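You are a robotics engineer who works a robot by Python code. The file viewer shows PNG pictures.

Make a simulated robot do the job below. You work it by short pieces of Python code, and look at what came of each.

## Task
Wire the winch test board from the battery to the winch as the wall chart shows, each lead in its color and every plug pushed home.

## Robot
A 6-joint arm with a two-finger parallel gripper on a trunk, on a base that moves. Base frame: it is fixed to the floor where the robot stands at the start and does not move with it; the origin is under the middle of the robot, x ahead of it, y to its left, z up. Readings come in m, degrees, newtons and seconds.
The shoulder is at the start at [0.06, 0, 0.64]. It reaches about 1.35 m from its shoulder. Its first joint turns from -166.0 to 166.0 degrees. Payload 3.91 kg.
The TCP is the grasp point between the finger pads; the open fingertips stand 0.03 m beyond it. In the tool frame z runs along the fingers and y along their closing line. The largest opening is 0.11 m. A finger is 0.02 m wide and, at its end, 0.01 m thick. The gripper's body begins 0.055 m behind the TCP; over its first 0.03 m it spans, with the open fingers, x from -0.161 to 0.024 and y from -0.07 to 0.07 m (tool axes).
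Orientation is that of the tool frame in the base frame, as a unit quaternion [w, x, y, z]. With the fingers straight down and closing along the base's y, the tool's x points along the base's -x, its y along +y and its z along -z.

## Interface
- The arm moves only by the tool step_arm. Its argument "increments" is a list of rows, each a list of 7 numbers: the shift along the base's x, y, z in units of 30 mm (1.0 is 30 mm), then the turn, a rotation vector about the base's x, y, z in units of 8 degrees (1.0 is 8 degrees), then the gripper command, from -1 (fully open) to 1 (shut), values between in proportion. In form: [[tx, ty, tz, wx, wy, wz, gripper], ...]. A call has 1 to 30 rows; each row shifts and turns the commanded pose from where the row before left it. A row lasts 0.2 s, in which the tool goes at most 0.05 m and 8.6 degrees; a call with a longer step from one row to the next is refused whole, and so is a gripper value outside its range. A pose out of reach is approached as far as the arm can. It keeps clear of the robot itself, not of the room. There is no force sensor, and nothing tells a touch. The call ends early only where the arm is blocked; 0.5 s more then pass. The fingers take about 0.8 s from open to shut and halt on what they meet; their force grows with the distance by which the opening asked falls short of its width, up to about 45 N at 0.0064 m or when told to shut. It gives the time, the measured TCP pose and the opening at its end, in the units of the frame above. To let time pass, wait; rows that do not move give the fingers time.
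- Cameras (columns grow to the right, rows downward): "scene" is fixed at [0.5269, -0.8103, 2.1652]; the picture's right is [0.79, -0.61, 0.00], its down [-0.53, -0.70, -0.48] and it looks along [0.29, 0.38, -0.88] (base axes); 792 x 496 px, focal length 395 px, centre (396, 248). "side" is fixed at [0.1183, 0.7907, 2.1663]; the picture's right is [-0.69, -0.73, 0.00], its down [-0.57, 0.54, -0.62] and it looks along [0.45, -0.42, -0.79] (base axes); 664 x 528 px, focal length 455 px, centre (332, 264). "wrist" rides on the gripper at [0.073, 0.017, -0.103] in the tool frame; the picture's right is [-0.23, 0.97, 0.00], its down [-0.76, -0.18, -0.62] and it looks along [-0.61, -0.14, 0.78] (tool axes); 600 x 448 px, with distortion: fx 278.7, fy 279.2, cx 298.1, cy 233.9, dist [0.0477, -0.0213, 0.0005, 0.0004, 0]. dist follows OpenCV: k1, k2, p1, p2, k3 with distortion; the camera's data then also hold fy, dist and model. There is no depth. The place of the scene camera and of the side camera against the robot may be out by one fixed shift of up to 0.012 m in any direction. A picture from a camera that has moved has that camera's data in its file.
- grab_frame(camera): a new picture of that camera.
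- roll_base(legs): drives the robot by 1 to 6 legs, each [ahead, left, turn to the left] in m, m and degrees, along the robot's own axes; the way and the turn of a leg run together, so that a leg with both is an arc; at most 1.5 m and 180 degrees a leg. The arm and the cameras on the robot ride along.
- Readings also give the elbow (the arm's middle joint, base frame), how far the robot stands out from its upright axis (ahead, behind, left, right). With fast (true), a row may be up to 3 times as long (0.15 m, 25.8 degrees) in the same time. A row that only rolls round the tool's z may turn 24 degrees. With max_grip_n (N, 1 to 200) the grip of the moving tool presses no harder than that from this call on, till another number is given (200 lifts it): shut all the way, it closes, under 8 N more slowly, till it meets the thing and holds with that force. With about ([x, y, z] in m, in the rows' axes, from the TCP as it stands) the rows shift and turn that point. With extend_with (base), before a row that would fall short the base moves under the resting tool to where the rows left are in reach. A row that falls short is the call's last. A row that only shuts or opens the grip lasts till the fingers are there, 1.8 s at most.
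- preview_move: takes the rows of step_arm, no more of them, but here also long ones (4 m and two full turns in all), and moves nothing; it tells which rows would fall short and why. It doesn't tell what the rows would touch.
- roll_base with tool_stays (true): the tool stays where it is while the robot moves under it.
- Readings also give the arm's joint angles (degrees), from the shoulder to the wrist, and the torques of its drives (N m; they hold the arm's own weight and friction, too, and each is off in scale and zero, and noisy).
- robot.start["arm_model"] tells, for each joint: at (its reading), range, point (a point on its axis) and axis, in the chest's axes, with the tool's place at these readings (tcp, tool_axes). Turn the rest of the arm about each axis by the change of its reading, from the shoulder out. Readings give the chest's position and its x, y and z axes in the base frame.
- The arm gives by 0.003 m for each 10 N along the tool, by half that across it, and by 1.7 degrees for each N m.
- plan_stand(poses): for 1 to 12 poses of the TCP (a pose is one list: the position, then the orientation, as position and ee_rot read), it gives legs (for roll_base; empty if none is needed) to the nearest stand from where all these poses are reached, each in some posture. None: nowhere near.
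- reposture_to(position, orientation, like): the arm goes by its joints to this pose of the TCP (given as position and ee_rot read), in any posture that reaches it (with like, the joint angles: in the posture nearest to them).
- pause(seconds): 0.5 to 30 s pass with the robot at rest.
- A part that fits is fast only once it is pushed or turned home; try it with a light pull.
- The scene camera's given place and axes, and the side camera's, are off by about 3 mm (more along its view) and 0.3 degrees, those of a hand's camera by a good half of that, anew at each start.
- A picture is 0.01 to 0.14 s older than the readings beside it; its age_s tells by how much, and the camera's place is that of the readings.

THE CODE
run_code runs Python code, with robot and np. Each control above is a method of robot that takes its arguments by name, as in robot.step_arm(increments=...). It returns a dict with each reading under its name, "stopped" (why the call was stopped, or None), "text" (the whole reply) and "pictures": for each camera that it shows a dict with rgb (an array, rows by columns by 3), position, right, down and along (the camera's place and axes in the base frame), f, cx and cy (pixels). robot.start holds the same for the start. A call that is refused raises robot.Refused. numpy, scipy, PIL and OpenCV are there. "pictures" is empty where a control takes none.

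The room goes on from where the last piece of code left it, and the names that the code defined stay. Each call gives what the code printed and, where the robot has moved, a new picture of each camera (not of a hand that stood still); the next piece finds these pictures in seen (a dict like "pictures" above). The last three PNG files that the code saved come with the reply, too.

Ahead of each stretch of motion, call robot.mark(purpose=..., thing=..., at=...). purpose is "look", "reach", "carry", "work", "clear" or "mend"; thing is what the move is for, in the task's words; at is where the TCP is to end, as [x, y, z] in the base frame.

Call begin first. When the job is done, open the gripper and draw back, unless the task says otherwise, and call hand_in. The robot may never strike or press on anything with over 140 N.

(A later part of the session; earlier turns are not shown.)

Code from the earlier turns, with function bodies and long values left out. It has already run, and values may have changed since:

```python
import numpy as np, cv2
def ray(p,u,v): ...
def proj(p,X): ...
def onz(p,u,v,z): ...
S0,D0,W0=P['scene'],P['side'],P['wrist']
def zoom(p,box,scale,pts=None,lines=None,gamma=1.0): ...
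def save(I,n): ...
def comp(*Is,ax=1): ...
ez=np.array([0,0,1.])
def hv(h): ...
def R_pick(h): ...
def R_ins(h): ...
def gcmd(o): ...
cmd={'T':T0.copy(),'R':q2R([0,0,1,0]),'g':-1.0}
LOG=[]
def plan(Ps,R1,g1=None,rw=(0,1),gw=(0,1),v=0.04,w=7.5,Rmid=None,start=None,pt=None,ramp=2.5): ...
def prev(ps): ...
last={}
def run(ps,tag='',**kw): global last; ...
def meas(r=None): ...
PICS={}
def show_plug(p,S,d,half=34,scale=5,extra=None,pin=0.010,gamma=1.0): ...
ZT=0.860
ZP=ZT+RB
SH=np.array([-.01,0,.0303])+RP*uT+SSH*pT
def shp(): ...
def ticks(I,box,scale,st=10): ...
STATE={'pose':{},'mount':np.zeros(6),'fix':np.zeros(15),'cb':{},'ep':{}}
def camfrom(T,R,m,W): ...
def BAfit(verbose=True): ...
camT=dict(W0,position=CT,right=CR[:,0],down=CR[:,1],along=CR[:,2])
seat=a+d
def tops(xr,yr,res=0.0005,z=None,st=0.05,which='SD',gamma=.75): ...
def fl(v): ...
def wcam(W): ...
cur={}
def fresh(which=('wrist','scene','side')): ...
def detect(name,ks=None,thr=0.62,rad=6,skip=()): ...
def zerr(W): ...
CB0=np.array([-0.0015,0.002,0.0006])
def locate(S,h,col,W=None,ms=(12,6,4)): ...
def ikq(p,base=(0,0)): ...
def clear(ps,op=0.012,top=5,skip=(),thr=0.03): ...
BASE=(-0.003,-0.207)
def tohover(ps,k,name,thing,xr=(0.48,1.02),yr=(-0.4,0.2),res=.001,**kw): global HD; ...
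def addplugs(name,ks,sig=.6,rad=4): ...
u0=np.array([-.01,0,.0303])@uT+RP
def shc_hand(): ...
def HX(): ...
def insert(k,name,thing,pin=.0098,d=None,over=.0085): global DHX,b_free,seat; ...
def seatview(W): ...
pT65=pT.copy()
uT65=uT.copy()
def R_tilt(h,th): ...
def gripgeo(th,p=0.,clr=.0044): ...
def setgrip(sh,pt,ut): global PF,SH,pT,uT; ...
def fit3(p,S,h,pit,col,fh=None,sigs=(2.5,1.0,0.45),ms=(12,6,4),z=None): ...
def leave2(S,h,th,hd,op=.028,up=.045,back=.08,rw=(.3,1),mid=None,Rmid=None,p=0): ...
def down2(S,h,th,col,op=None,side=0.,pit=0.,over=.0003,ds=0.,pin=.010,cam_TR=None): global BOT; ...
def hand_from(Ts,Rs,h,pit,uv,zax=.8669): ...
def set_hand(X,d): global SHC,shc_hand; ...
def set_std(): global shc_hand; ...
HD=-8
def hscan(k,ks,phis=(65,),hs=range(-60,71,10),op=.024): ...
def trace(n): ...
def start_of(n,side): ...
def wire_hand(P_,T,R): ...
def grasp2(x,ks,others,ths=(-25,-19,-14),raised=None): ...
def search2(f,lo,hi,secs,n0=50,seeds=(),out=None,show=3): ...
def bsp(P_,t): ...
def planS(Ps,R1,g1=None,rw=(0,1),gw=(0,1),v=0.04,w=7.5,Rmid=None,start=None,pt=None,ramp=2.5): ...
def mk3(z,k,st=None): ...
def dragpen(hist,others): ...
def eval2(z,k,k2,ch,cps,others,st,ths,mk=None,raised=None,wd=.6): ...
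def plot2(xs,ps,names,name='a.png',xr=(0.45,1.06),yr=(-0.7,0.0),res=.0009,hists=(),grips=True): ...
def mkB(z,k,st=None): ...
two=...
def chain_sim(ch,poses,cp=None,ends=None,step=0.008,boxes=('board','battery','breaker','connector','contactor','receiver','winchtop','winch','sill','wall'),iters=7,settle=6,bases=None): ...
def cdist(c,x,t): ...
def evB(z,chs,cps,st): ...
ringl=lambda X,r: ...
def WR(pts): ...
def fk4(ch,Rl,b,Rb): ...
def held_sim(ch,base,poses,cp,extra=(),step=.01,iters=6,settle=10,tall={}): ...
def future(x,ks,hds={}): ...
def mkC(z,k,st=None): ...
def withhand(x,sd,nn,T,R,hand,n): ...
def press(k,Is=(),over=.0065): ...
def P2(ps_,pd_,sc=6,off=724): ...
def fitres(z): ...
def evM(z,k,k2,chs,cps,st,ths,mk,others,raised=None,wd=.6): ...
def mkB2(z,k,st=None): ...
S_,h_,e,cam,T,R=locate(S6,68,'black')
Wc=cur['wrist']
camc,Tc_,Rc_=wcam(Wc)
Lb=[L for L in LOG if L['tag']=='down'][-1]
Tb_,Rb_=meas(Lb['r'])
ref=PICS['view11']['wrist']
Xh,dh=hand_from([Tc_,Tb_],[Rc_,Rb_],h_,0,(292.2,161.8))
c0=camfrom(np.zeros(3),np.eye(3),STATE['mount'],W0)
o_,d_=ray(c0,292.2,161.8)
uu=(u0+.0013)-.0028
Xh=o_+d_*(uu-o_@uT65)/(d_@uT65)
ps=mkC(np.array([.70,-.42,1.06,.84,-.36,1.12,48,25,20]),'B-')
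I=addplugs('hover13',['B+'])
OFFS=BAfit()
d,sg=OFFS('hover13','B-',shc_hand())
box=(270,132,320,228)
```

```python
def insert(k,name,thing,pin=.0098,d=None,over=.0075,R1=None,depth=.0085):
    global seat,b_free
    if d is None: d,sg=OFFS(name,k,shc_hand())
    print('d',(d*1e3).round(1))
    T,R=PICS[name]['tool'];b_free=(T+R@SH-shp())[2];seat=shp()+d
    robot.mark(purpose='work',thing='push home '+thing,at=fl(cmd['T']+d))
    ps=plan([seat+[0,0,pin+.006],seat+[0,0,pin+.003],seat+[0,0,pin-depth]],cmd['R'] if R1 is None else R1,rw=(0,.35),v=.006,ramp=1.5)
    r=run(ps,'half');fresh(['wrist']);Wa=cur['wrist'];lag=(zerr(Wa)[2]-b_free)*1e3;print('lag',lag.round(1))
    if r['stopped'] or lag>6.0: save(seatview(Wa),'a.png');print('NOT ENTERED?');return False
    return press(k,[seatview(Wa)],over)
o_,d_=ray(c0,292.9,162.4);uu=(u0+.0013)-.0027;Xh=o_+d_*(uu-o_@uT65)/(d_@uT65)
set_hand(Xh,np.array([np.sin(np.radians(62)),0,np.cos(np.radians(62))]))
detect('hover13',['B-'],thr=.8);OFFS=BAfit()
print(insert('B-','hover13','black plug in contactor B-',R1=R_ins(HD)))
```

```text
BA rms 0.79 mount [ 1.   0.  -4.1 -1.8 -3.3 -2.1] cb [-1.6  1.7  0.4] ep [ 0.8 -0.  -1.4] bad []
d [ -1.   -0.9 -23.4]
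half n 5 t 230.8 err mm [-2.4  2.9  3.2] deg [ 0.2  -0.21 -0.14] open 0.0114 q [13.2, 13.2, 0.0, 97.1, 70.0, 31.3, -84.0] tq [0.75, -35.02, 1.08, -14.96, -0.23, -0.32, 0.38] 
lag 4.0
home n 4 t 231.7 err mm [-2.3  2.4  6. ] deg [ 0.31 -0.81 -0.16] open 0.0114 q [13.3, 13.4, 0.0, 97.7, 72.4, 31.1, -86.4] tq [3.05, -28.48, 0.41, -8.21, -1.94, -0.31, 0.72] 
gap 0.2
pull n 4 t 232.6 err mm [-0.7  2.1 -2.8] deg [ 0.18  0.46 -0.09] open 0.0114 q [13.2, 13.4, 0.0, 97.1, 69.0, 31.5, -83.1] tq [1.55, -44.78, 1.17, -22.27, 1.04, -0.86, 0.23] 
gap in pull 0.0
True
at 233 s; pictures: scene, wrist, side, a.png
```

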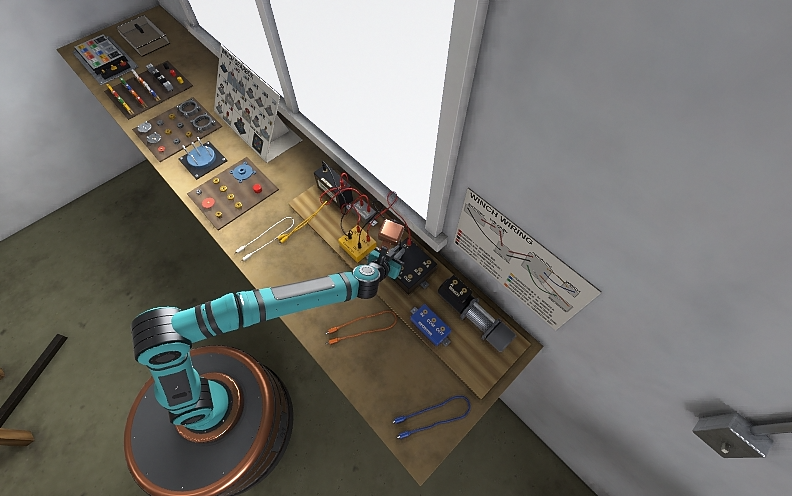

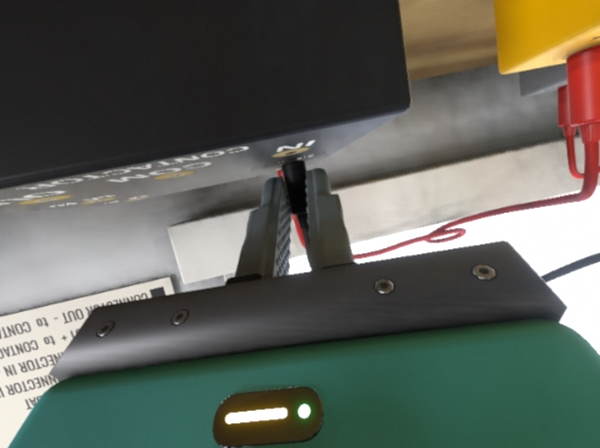

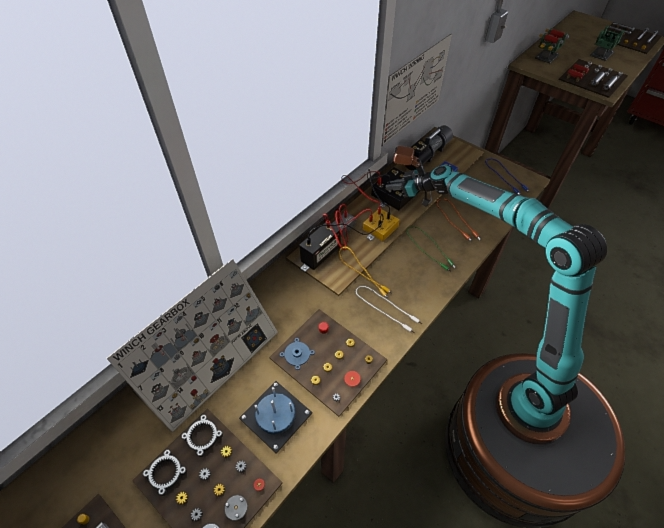

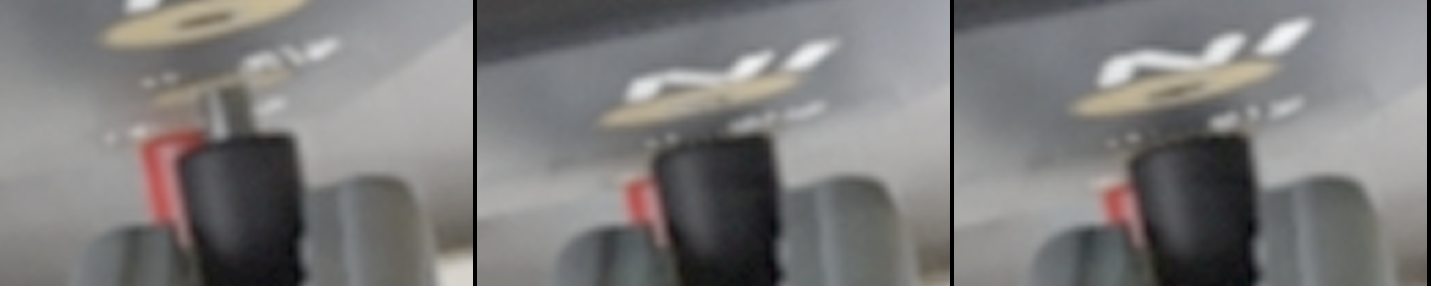

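```python
set_std();fresh()
bx=two(np.array([.84,.03,.91]),half=36,sc=10,name='a.png');print(bx)
A=cv2.rotate(zoom(PICS['hover12']['cam'],(320,90,430,200),6.5,gamma=.8),cv2.ROTATE_180)
B=cv2.rotate(zoom(PICS['view8']['cam'],(300,100,390,190),8,gamma=1.1),cv2.ROTATE_180)
save(comp(A,B),'b.png')
Is=[]
for n in('hover2','view3','hover3','hover4','hover5','hover6','hover9','view11'):
    c=PICS[n]['cam'];u,v=proj(c,[.85,.02,.92])[0];D=np.linalg.norm(c['position']-[.85,.02,.92]);print(n,c['position'].round(2),round(u),round(v),round(D,2))
    if 0<u<600 and 0<v<300: hf=.06*279/D;Is.append(cv2.resize(cv2.rotate(zoom(c,(u-hf,v-hf,u+hf,v+hf),200/hf,gamma=.8),cv2.ROTATE_180),(400,400)))
save(comp(*Is),'c.png')
```

```text
[(np.float64(288.0), np.float64(171.0), np.float64(360.0), np.float64(243.0)), (np.float64(311.0), np.float64(215.0), np.float64(383.0), np.float64(287.0))]
hover2 [ 0.8  -0.06  0.94] 687 -29 0.09
view3 [ 0.67 -0.    1.27] 327 70 0.39
hover3 [ 0.77 -0.23  0.94] 477 99 0.27
hover4 [ 0.82 -0.03  0.94] -475136 303875 0.07
hover5 [ 0.73 -0.04  0.94] 168 303 0.14
hover6 [ 0.72 -0.04  0.94] 334 217 0.14
hover9 [ 0.82 -0.33  0.94] 405 125 0.35
view11 [ 0.5  -0.58  1.26] 461 226 0.77
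at 233 s; pictures: a.png, b.png
```

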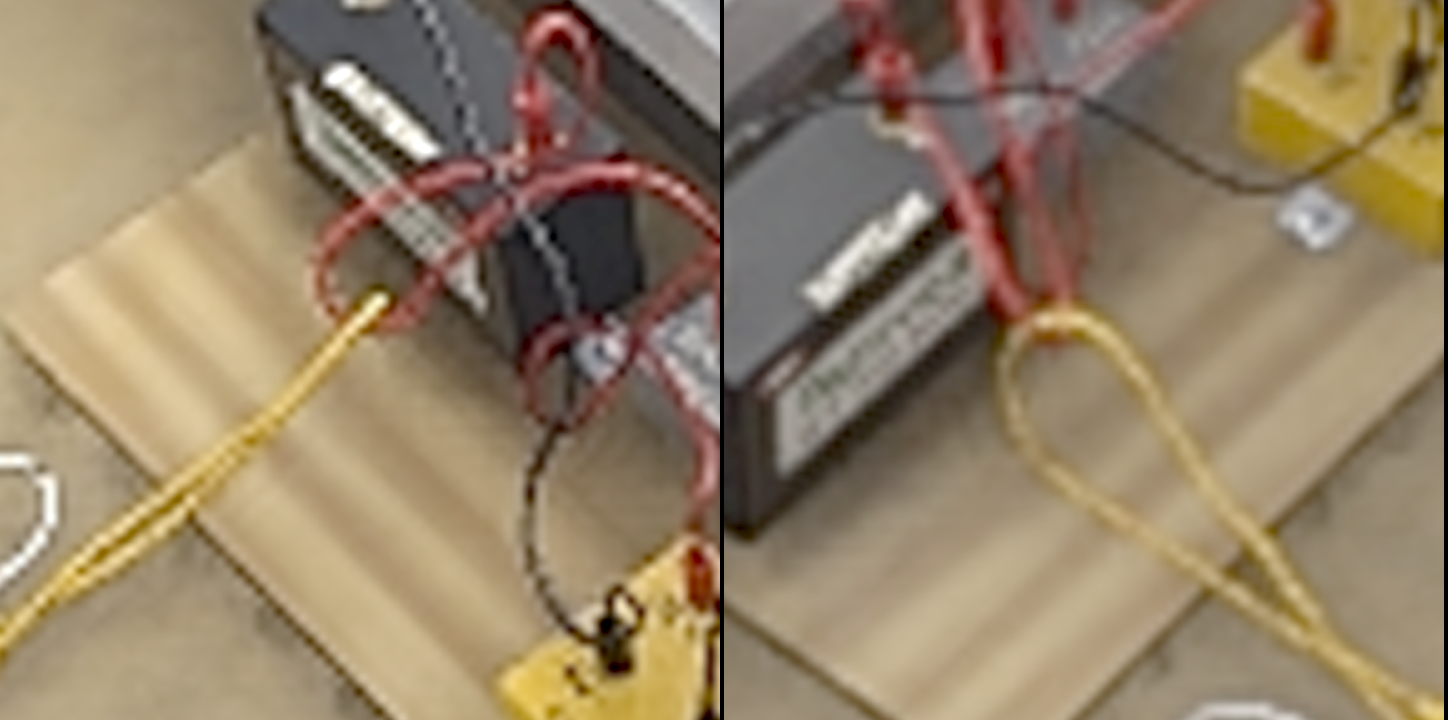

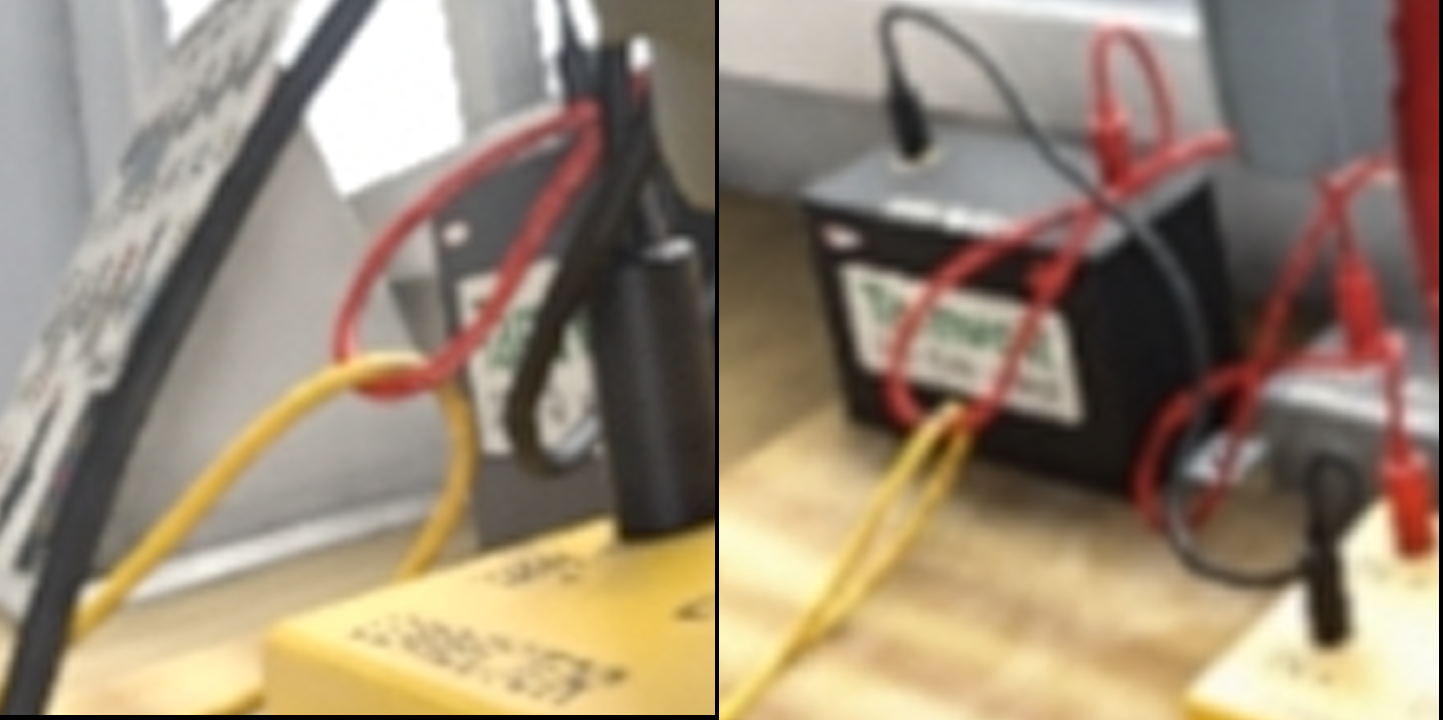

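```python
print(P2((375,312),(1050,335),10),P2((385,296),(1075,315),10))
save(tops((0.58,0.90),(-0.04,0.13),.0004,st=.02),'a.png')
Is=[]
for n in PICS:
    if 'cam' not in PICS[n] or n in('pre1','down1','view1','hover1','half1'): continue
    c=PICS[n]['cam'];X=np.array([.69,.035,.87]);u,v=proj(c,X)[0];D=np.linalg.norm(c['position']-X)
    if 0<u<600 and 0<v<260 and (X-c['position'])@c['along']>0:
        print(n,c['position'].round(2),round(u),round(v),round(D,2));hf=.085*279/D*1.2;Is.append(cv2.resize(cv2.rotate(zoom(c,(u-hf,v-hf*.7,u+hf,v+hf*.7),250/hf,gamma=1),cv2.ROTATE_180),(500,350)))
while len(Is)%3: Is.append(Is[0]*0)
save(comp(*[comp(*Is[i:i+3]) for i in range(0,len(Is),3)],ax=0),'b.png')
```

```text
(array([0.851 , 0.0385, 0.9232]), [1.9, 1.9]) (array([0.8503, 0.0324, 0.9345]), [6.7, 6.7])
view8 [ 0.48 -0.56  1.3 ] 413 78 0.77
view11 [ 0.5  -0.58  1.26] 524 165 0.75
hover12 [ 0.78 -0.33  0.94] 529 36 0.39
at 233 s; pictures: a.png, b.png
```

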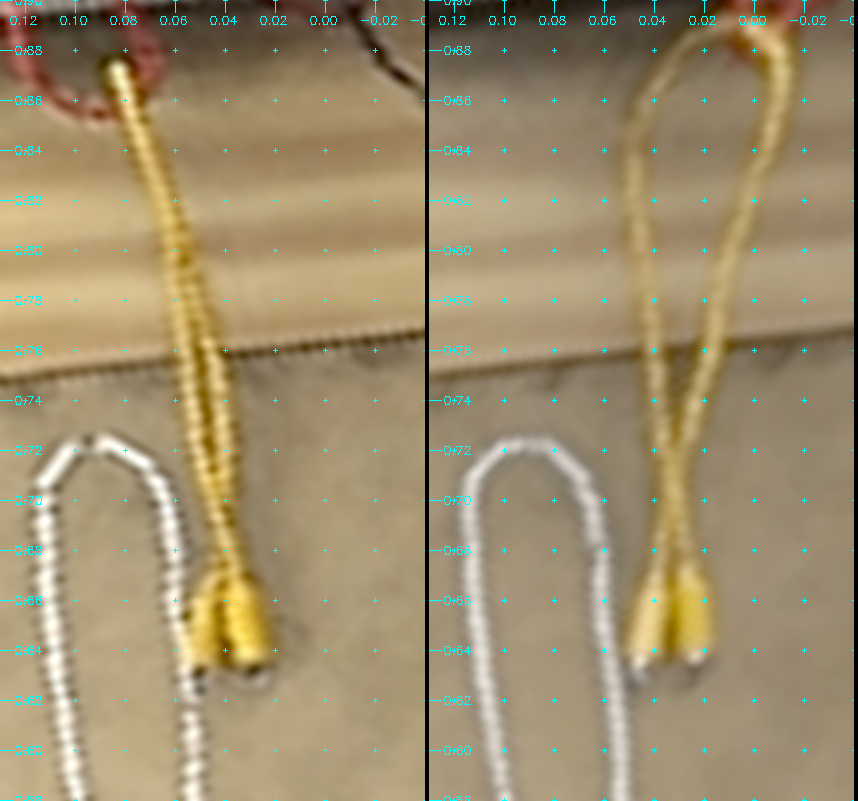

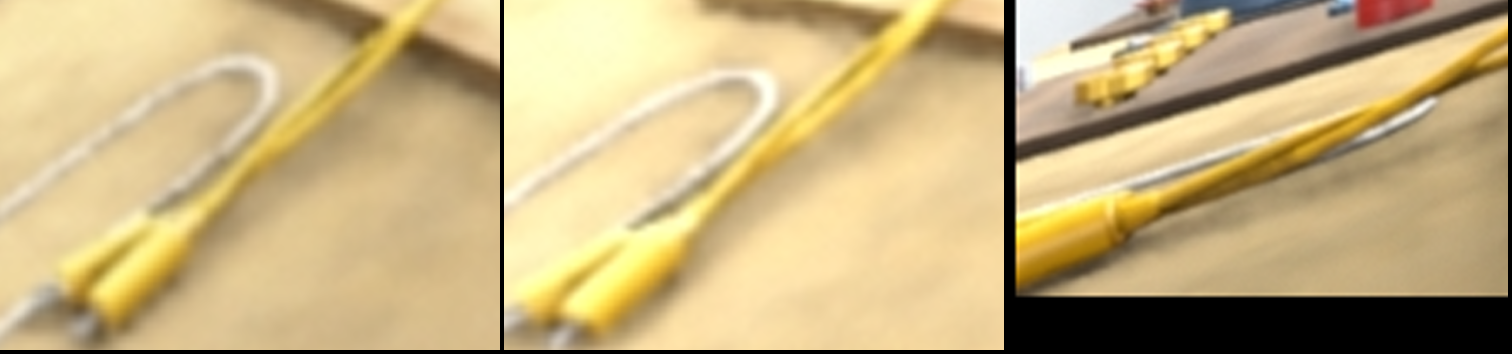

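```python
A=cv2.rotate(zoom(PICS['hover12']['cam'],(350,0,600,150),5.6,gamma=1.1),cv2.ROTATE_180)
B=cv2.rotate(zoom(PICS['seat9']['cam'],(410,20,600,150),5,gamma=1.1),cv2.ROTATE_180)
save(A,'a.png');save(B,'b.png')
```

```text
at 233 s; pictures: a.png, b.png
```

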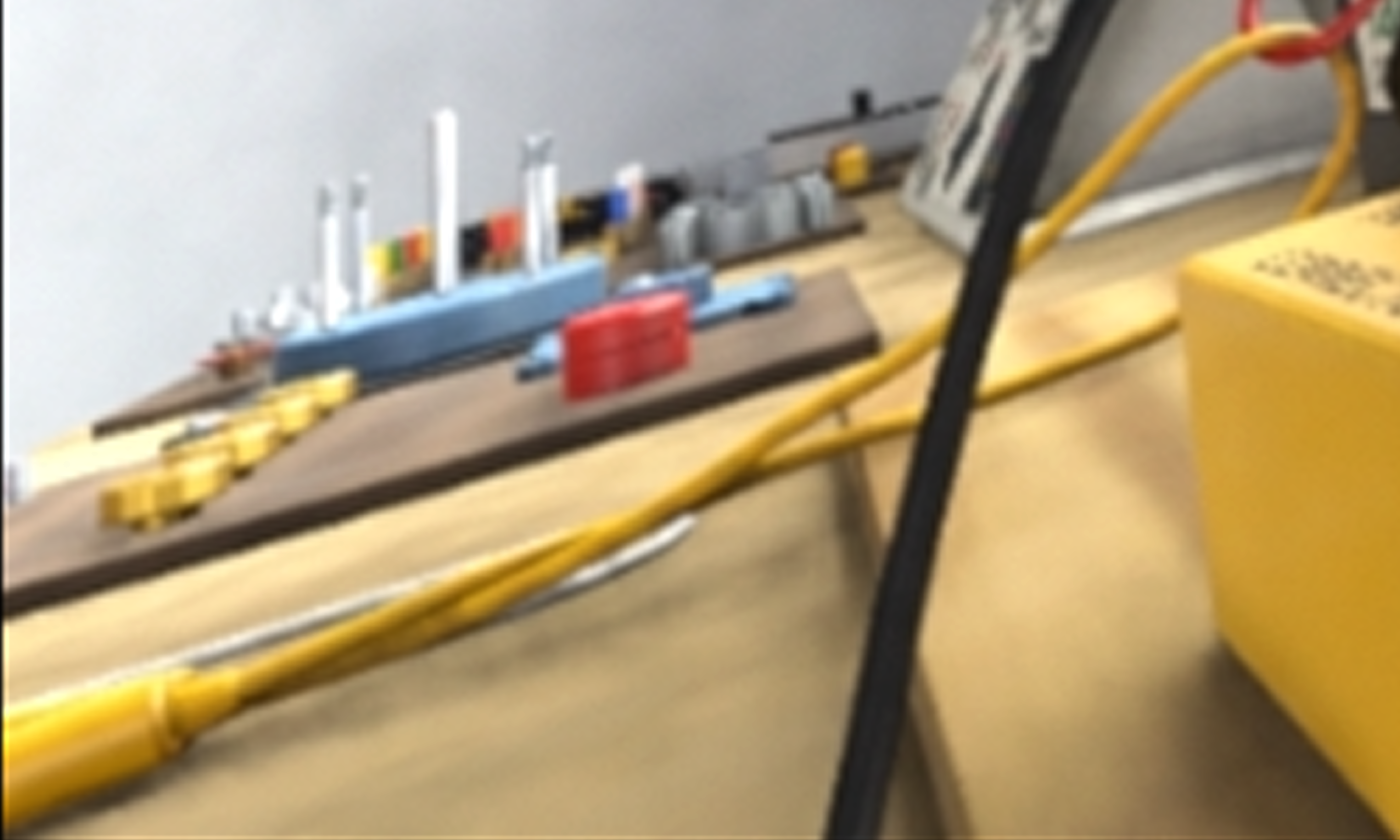

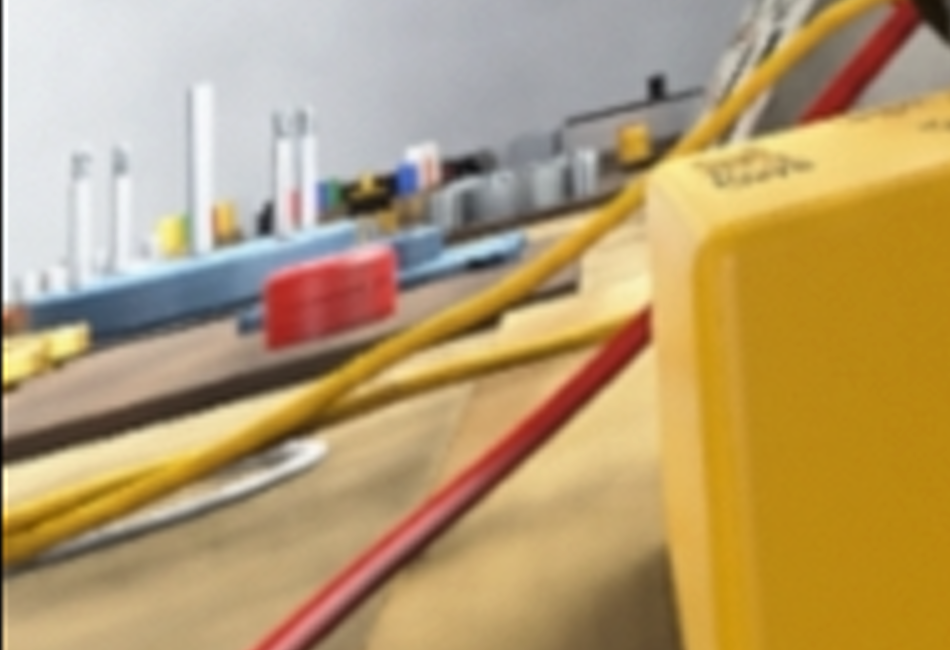

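```python
bx=two(np.array([.93,-.15,1.0]),half=60,sc=6,name='a.png');print(bx)
```

```text
[(np.float64(310.0), np.float64(154.0), np.float64(430.0), np.float64(274.0)), (np.float64(305.0), np.float64(136.0), np.float64(425.0), np.float64(256.0))]
at 233 s; pictures: a.png
```

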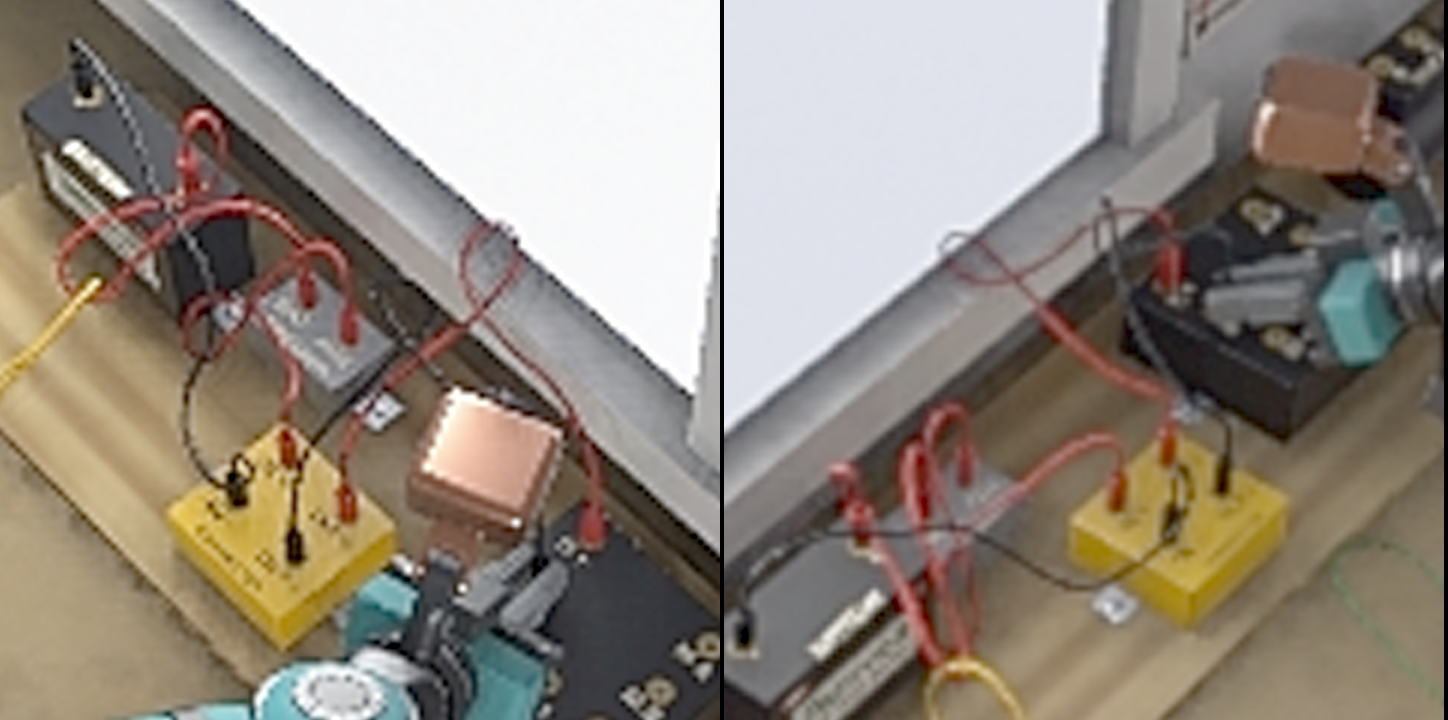

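```python
WIRES={'l5':WR([(.847,-.194,.95),(.85,-.19,1.0),(.90,-.18,1.04),(.96,-.16,1.07),(.95,-.22,1.04),(.95,-.29,1.0),(.949,-.302,.97)]),
'l3':WR([(.841,-.14,.95),(.845,-.148,.98),(.85,-.10,.92),(.87,-.05,.92),(.90,0,.97),(.91,.08,1.01),(.92,.138,1.03)]),
'r1':WR([(.92,.03,.99),(.88,.055,.97),(.855,.05,.935),(.851,.038,.923),(.87,.02,.94),(.92,.02,1.0)]),
'yU':WR([(.69,.035,.87),(.73,.035,.877),(.78,.035,.893),(.82,.035,.917),(.85,.033,.932)])}
def wclear(ps,names=None): return {n:(round(min(d)*1e3),int(np.argmin(d))) for n in (names or WIRES) for d in [[wire_hand(WIRES[n],p['T'],p['R']) for p in ps]] if min(d)<.04}
SY=np.array([.632,.046,ZP])
p0,ps,fin=leave2(SY,-16,-14,HD,op=.024,up=.05,back=.09,rw=(.3,1),mid=[np.array([.60,-.22,1.0])])
print(len(ps),clear(ps,.024),wclear(ps),prev(p0+ps),[ikq(p,BASE)[1] for p in ps[::2]])
for hh in(-12,-18,-24):
    for th in(-25,-20,-14):
        R_=R_tilt(hh,th);p={'T':SY+[.006,0,0]-R_@gripgeo(th)[0],'R':R_};print(hh,th,wclear([p]),clear([p],.02,3))
```

```text
19 [(('fingers', 'plug B-'), 2, 0), (('fingers', 'contactor'), 7, 0)] {'yU': (34, 18)} every row is in reach [34, 36, 37, 37, 45, 58, 71, 84, 93, 93]
-12 -25 {'l3': (25, 0), 'r1': (-7, 0), 'yU': (-15, 0)} [(('fingers', 'table'), -1, 0), (('housing', 'board'), 10, 0), (('housing', 'table'), 18, 0)]
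-12 -20 {'l3': (38, 0), 'r1': (0, 0), 'yU': (-13, 0)} [(('fingers', 'table'), -1, 0), (('housing', 'board'), 25, 0)]
-12 -14 {'r1': (11, 0), 'yU': (-8, 0)} [(('fingers', 'table'), -1, 0)]
-18 -25 {'l3': (26, 0), 'r1': (7, 0), 'yU': (-1, 0)} [(('fingers', 'table'), -1, 0), (('housing', 'board'), 10, 0), (('housing', 'table'), 18, 0)]
-18 -20 {'l3': (39, 0), 'r1': (11, 0), 'yU': (1, 0)} [(('fingers', 'table'), -1, 0), (('housing', 'board'), 25, 0)]
-18 -14 {'r1': (18, 0), 'yU': (5, 0)} [(('fingers', 'table'), -1, 0)]
-24 -25 {'l3': (24, 0), 'r1': (30, 0), 'yU': (13, 0)} [(('fingers', 'table'), -1, 0), (('housing', 'board'), 10, 0), (('housing', 'table'), 18, 0)]
-24 -20 {'l3': (36, 0), 'r1': (31, 0), 'yU': (17, 0)} [(('fingers', 'table'), -1, 0), (('housing', 'board'), 25, 0)]
-24 -14 {'r1': (34, 0), 'yU': (22, 0)} [(('fingers', 'table'), -1, 0)]
at 233 s; pictures: scene, wrist, side
```

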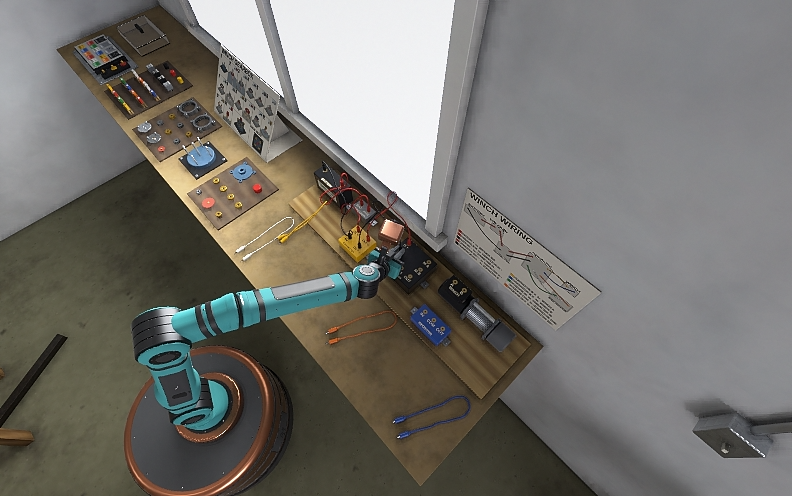

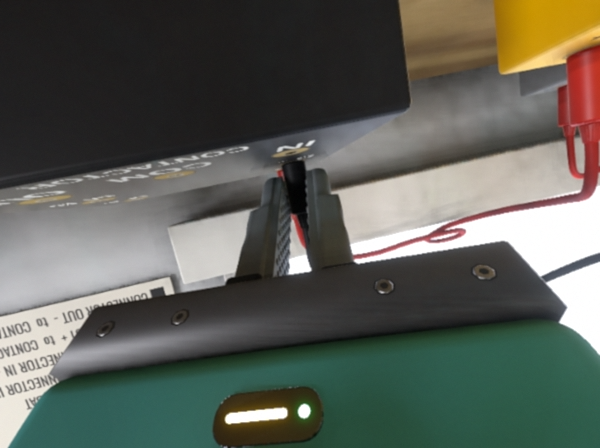

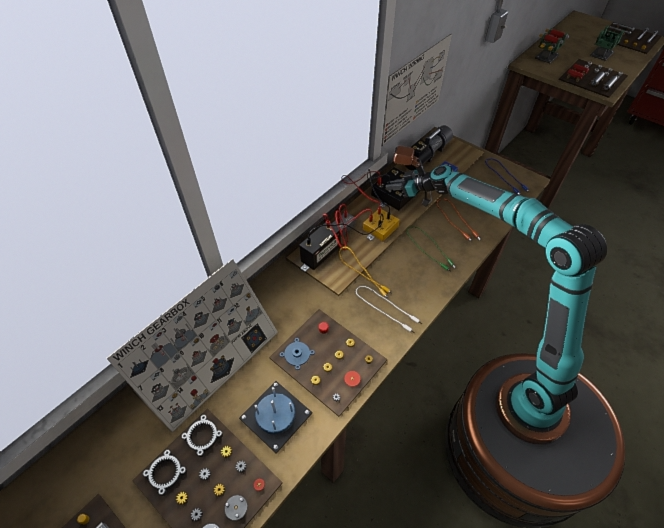

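```python
p0,ps,fin=leave2(SY+[.004,-.055,0],-18,-16,HD,op=.024,up=.05,back=.09,rw=(.3,1),mid=[np.array([.60,-.24,1.0])])
print(len(ps),clear(ps,.024),wclear(ps))
robot.mark(purpose='clear',thing='black plug in contactor B-',at=fl(ps[2]['T']));run(p0,'open')
robot.mark(purpose='reach',thing='left-hand plug of the yellow lead',at=fl(SY+[.02,0,.028]));run(ps,'pre');fresh()
W=cur['wrist'];cam,T,R=wcam(W);WY=(W,cam,T,R);box=(330,90,470,260)
save(ticks(zoom(cam,box,6,gamma=1.2),box,6),'a.png')
```

```text
19 [(('fingers', 'plug B-'), 2, 0), (('fingers', 'contactor'), 7, 0)] {}
open n 1 t 233.2 err mm [-3.   0.4  1. ] deg [ 0.04  0.7  -0.14] open 0.0244 q [13.3, 13.4, 0.0, 97.0, 68.6, 31.7, -82.7] tq [-0.8, -40.94, 0.62, -19.91, 0.84, -0.38, 0.3] 
pre n 19 t 238.2 err mm [-2.7  1.5 -0.2] deg [-0.19  0.21 -0.09] open 0.0244 q [-15.2, 7.8, 0.0, 95.5, 8.4, 90.3, 31.9] tq [-0.71, -34.56, 1.14, -18.98, 0.23, 0.02, 0.34]
at 238 s; pictures: scene, wrist, side, a.png
```

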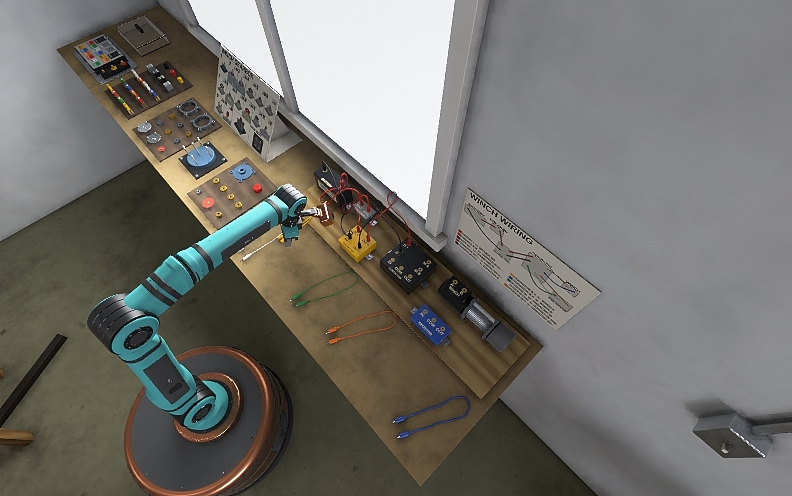

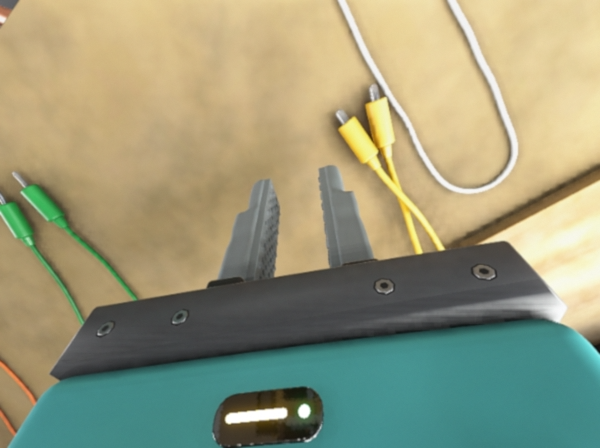

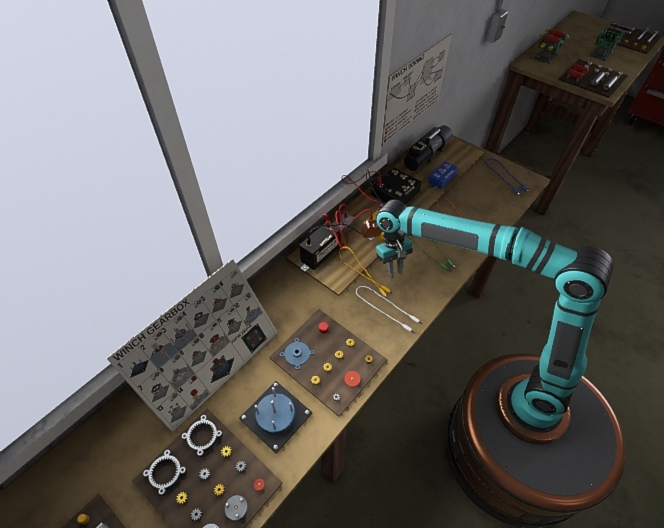

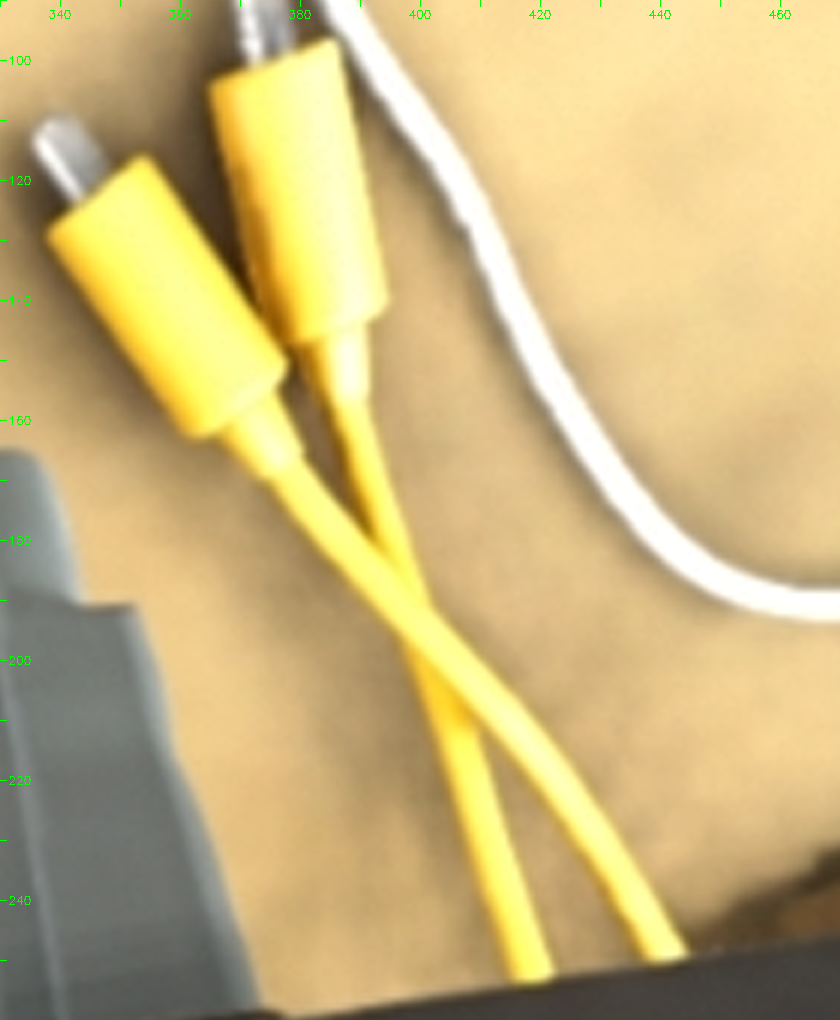

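```python
def P_at(uv,z=ZP): return onz(cam,uv[0],uv[1],z)
Ls,Lr=P_at((375.5,100.5)),P_at((385.5,144));Rs,Rr=P_at((346,123)),P_at((369,156.5),ZP+.003)
for n,a_,b_ in(('left',Ls,Lr),('right',Rs,Rr)): d=b_-a_;print(n,a_.round(4),b_.round(4),np.degrees(np.arctan2(d[1],d[0])).round(1),np.linalg.norm(d).round(4))
hL=np.degrees(np.arctan2(*(Lr-Ls)[1::-1]))
def LC(X,S=None,h=None): d=X-(Ls if S is None else S);h=hL if h is None else h;return np.array([d@hv(h),d@np.cross(ez,hv(h)),d[2]])*1e3
print('right sh/rear/tip',LC(Rs).round(1),LC(Rr).round(1),LC(P_at((338,110))).round(1),'left tip',LC(P_at((373,84))).round(1))
for uv in((358,42),(372,66),(386,91),(398,107),(408,125),(418,148),(430,170),(445,185)): print('white',LC(P_at(uv,ZT+.0015)).round(1))
print('crossing',LC(P_at((401,198),ZP+.003)).round(1))
```

```text
left [0.6347 0.0478 0.866 ] [0.6617 0.0428 0.866 ] -10.6 0.0275
right [0.6369 0.0263 0.866 ] [0.6629 0.0299 0.869 ] 7.8 0.0265
right sh/rear/tip [  6.1 -20.7   0. ] [ 31.1 -12.4   3. ] [ -3.  -23.4   0. ] left tip [-9.4  0.7  0. ]
white [-34.   -1.5  -4.5]
white [-19.1   3.3  -4.5]
white [-2.8  8.2 -4.5]
white [ 8.8 13.2 -4.5]
white [21.6 17.  -4.5]
white [38.1 20.3 -4.5]
white [55.4 25.2 -4.5]
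white [69.3 32.9 -4.5]
crossing [66.   1.3  3. ]
at 238 s; pictures: none, as the robot has not moved
```

```python
hY=-20;RY=R_pick(hY);TIPC=np.array([0,0,.023]);TIPR=.0104   # centre and radius of the rounded fingertip
def LW(al,lat): return Ls+hv(hL)*al*1e-3+np.cross(ez,hv(hL))*lat*1e-3
cbY=(T+R@TIPC)-(cmd['T']+cmd['R']@TIPC);cbY=(cbY+CB0)/2;print(cbY)
def handpt(al,lat,op,zt):   # centre of the right finger at (al,lat), tip zt above the bench
    X=LW(al,lat)+np.cross(ez,hv(hY))*(op/2+.005);X[2]=ZT+zt+TIPR;return X-cbY
a1=handpt(-7,-12.3,.034,.0015);a2=handpt(3,-44,.066,.0015)
ps1=plan([a1+[0,-.01,.05],a1+[0,0,.03],a1+[0,0,.015],a1],RY,gcmd(.034),gw=(0,.5),rw=(0,.6),pt=TIPC,v=.018,ramp=2)
ps2=plan([a2],RY,gcmd(.066),pt=TIPC,v=.004,ramp=1,start=ps1[-1])
print(len(ps1),len(ps2),clear(ps1+ps2,.05,4),wclear(ps1),wclear(ps2))
for p in(ps1[-1],ps2[-1]):
    op=(1-p['g'])*.055;print([LC(p['T']+cbY+p['R']@[0,s*(op/2+.005),.023]).round(1) for s in(1,-1)])
```

```text
[-0.0016  0.0017  0.0005]
8 7 [(('fingers', 'table'), 1, 7), (('housing', 'board'), 12, 7), (('housing', 'table'), 20, 7)] {'r1': (15, 7), 'yU': (-6, 7)} {'l3': (34, 6), 'r1': (15, 0), 'yU': (-5, 0)}
[array([ 0.2, 31.1,  5.9]), array([ -7. , -12.3,   5.9])]
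[array([15.4, 31. ,  5.9]), array([  3. , -44. ,   5.9])]
at 238 s; pictures: none, as the robot has not moved
```

```python
RN=R_tilt(hY,-11)
ps1=plan([a1+[0,-.01,.05],a1+[0,0,.03],a1+[0,0,.015],a1],RN,gcmd(.034),gw=(0,.5),rw=(0,.6),pt=TIPC,v=.016,ramp=2)
ps2=plan([a2],RN,gcmd(.066),pt=TIPC,v=.004,ramp=1,start=ps1[-1])
print(clear(ps1+ps2,.05,4),wclear(ps1),wclear(ps2))
robot.mark(purpose='mend',thing='part the two yellow plugs so one can be gripped',at=fl(ps2[-1]['T']))
run(ps1+ps1[-1:]+ps2,'nudge');fresh();W=cur['wrist'];cam,T,R=wcam(W);box=(200,90,400,270)
save(ticks(zoom(cam,box,5,[Ls],gamma=1.2),box,5),'a.png')
```

```text
[(('fingers', 'table'), 2, 8)] {'r1': (37, 8), 'yU': (9, 8)} {'r1': (34, 4), 'yU': (9, 0)}
nudge n 17 t 242.5 err mm [-1.7  0.4  0.3] deg [ 0.12  0.52 -0.13] open 0.0664 q [-20.4, 7.9, 0.0, 99.8, 7.4, 81.1, 38.3] tq [-0.34, -35.25, 0.77, -18.92, 0.27, -0.12, 0.27]
at 242 s; pictures: scene, wrist, side, a.png
```

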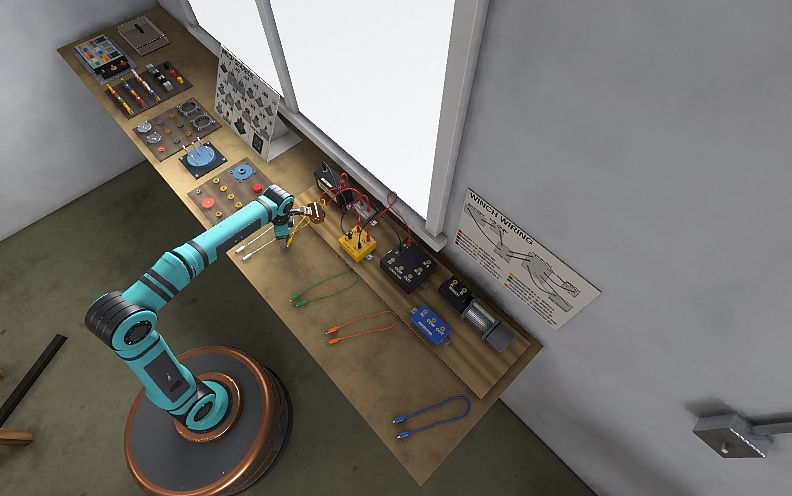

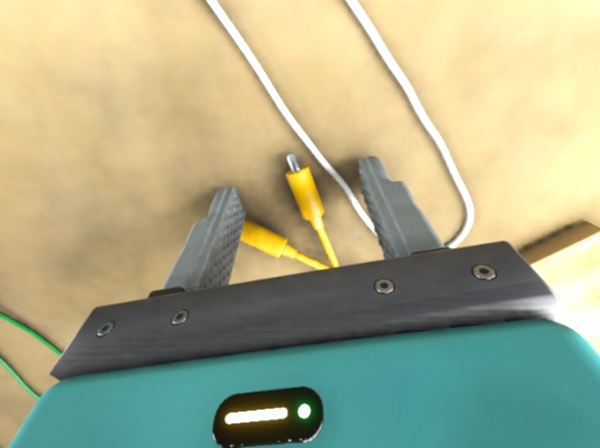

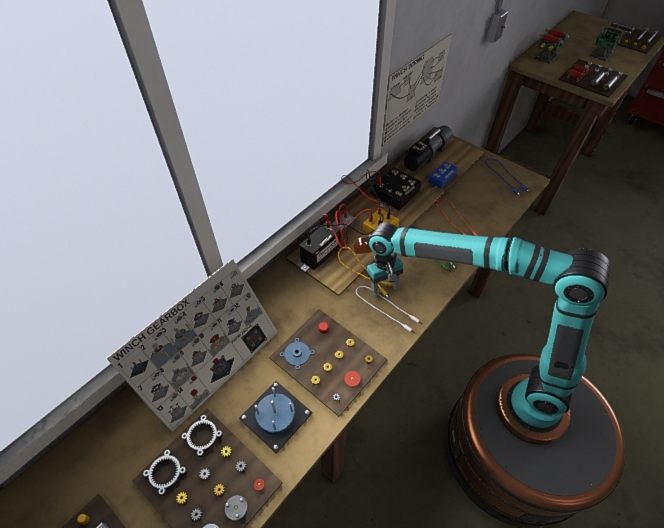

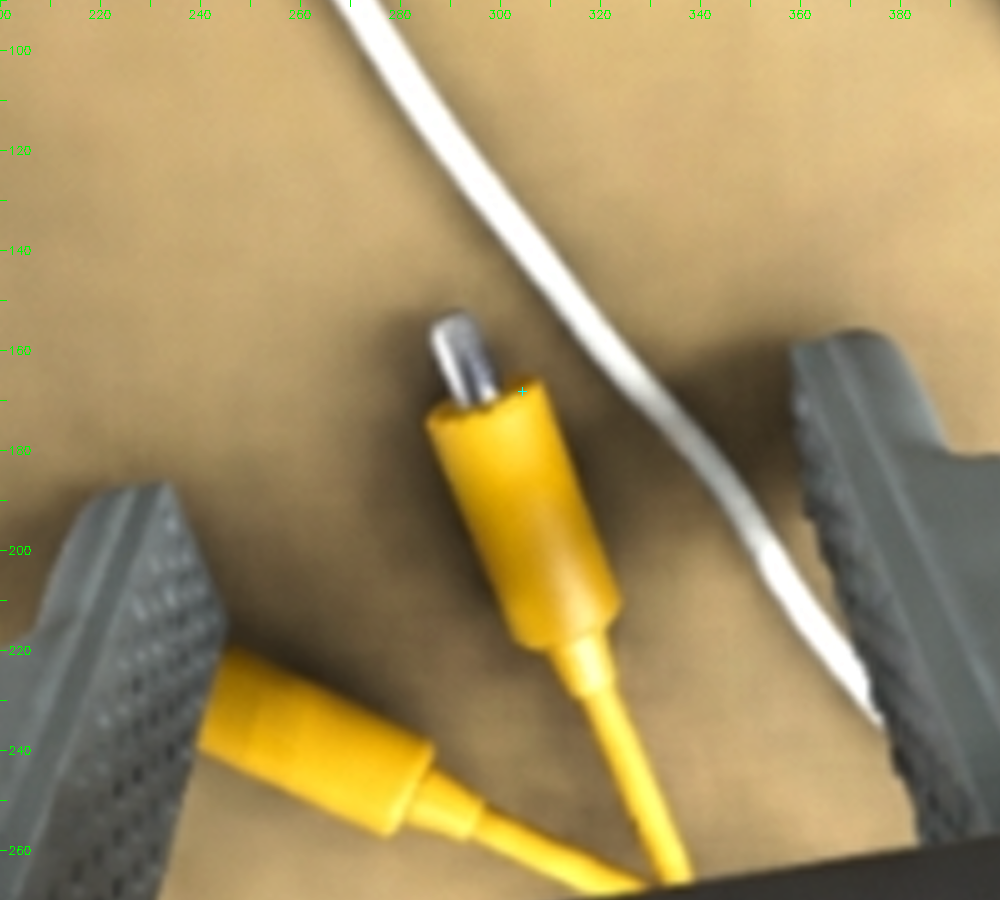

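```python
SYl,hYl,e,cam,T,R=locate(P_at((297,170.5)),-12,'yellow',ms=(6,5,4));print(SYl,hYl,e)
for n,uv,z in(('R front',(243,229),ZP),('R rear',(282,248),ZP),('R taper',(296,254),ZP),('R wire',(320,265),ZP)): print(n,LC(P_at(uv,z),SYl,-20).round(1))
for uv in((318,157),(332,172),(345,188),(354,202),(365,217),(374,230)): print('white',LC(P_at(uv,ZT+.0015),SYl,-20).round(1))
print('fingers',[LC(T+R@[0,s*(last['opening']/2+.005),.023],SYl,-20).round(1) for s in(1,-1)])
for hh in(-14,-17,-20):
    R_=R_pick(hh);print(hh,wclear([{'T':SYl-R_@SH,'R':R_}]))
save(show_plug(cam,SYl,hv(hYl),40,6),'a.png')
```

```text
[0.6344 0.0439 0.866 ] -12.732622545695344 0.655598327405753
R front [ 26.8 -40.    0. ]
R rear [ 44.2 -20.3   0. ]
R taper [ 50.2 -12.7   0. ]
R wire [61.1  0.4  0. ]
white [-4.3 11.9 -4.5]
white [ 5.3 17.9 -4.5]
white [15.8 23.5 -4.5]
white [25.2 27.3 -4.5]
white [35.9 32.3 -4.5]
white [45.5 36.6 -4.5]
fingers [array([ 9.5, 36.2,  6.1]), array([  9.4, -40.2,   6.2])]
-14 {'l3': (29, 0), 'r1': (-1, 0), 'yU': (-8, 0)}
-17 {'l3': (29, 0), 'r1': (7, 0), 'yU': (-1, 0)}
-20 {'l3': (29, 0), 'r1': (18, 0), 'yU': (6, 0)}
at 242 s; pictures: a.png
```

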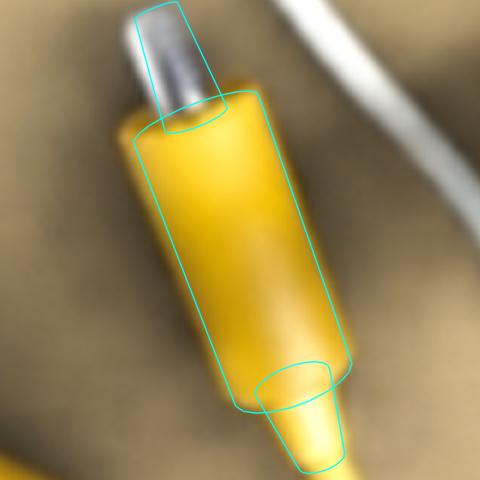

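```python
hY=-19.5;RY=R_pick(hY);cbY=(T+R@TIPC)-(cmd['T']+cmd['R']@TIPC);cbY=(cbY+CB0)/2
Sg=SYl+.0012*np.cross(ez,hv(hY))+.0010*hv(hY);Tg=Sg-RY@SH-cbY-[0,0,.0012];tg=Tg+RY@TIPC;a=cmd['T']+cmd['R']@TIPC
p1=plan([a+[0,0,.007],tg+[0,0,.008],tg+[0,0,.007]],RY,gcmd(.0185),gw=(.15,.85),rw=(.1,1),pt=TIPC,v=.006,w=4,ramp=1.5)
p1+=p1[-1:];p2=plan([tg],RY,pt=TIPC,v=.005,ramp=1,start=p1[-1])
print(len(p1),len(p2),wclear(p1+p2),clear(p1+p2,.02,3))
robot.mark(purpose='reach',thing='left-hand plug of the yellow lead',at=fl(Tg))
r=run(p1+p2,'down');fresh(['wrist']);W=cur['wrist'];S2,h2,e,cam,T,R=locate(SYl,hYl,'yellow',W,ms=(6,5,4));off=(S2-(T+R@SH))*1e3
print('along',(off@-hv(hY)).round(1),'side',(off@np.cross(ez,hv(hY))).round(1),'h',round(h2,1),'corner z',(T+R@[-.01,0,.0303])[2].round(4))
save(comp(show_plug(cam,S2,hv(h2),50,6,[T+R@SH]),zoom(cam,(240,130,350,270),4.2)),'a.png');BY=(T,R)
```

```text
7 3 {'l3': (26, 9), 'r1': (15, 8), 'yU': (4, 9)} [(('fingers', 'table'), -2, 9), (('housing', 'board'), 9, 9), (('housing', 'table'), 17, 9)]
down n 10 t 244.8 err mm [-1.5  1.   2. ] deg [-0.37  0.37  0.02] open 0.0186 q [-17.7, 13.0, 0.0, 95.2, 14.4, 92.5, 34.8] tq [-0.11, -35.66, 0.66, -17.07, 0.15, -0.31, 0.35] 
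along -3.2 side -3.2 h -8.0 corner z 0.8607
at 245 s; pictures: scene, wrist, side, a.png
```

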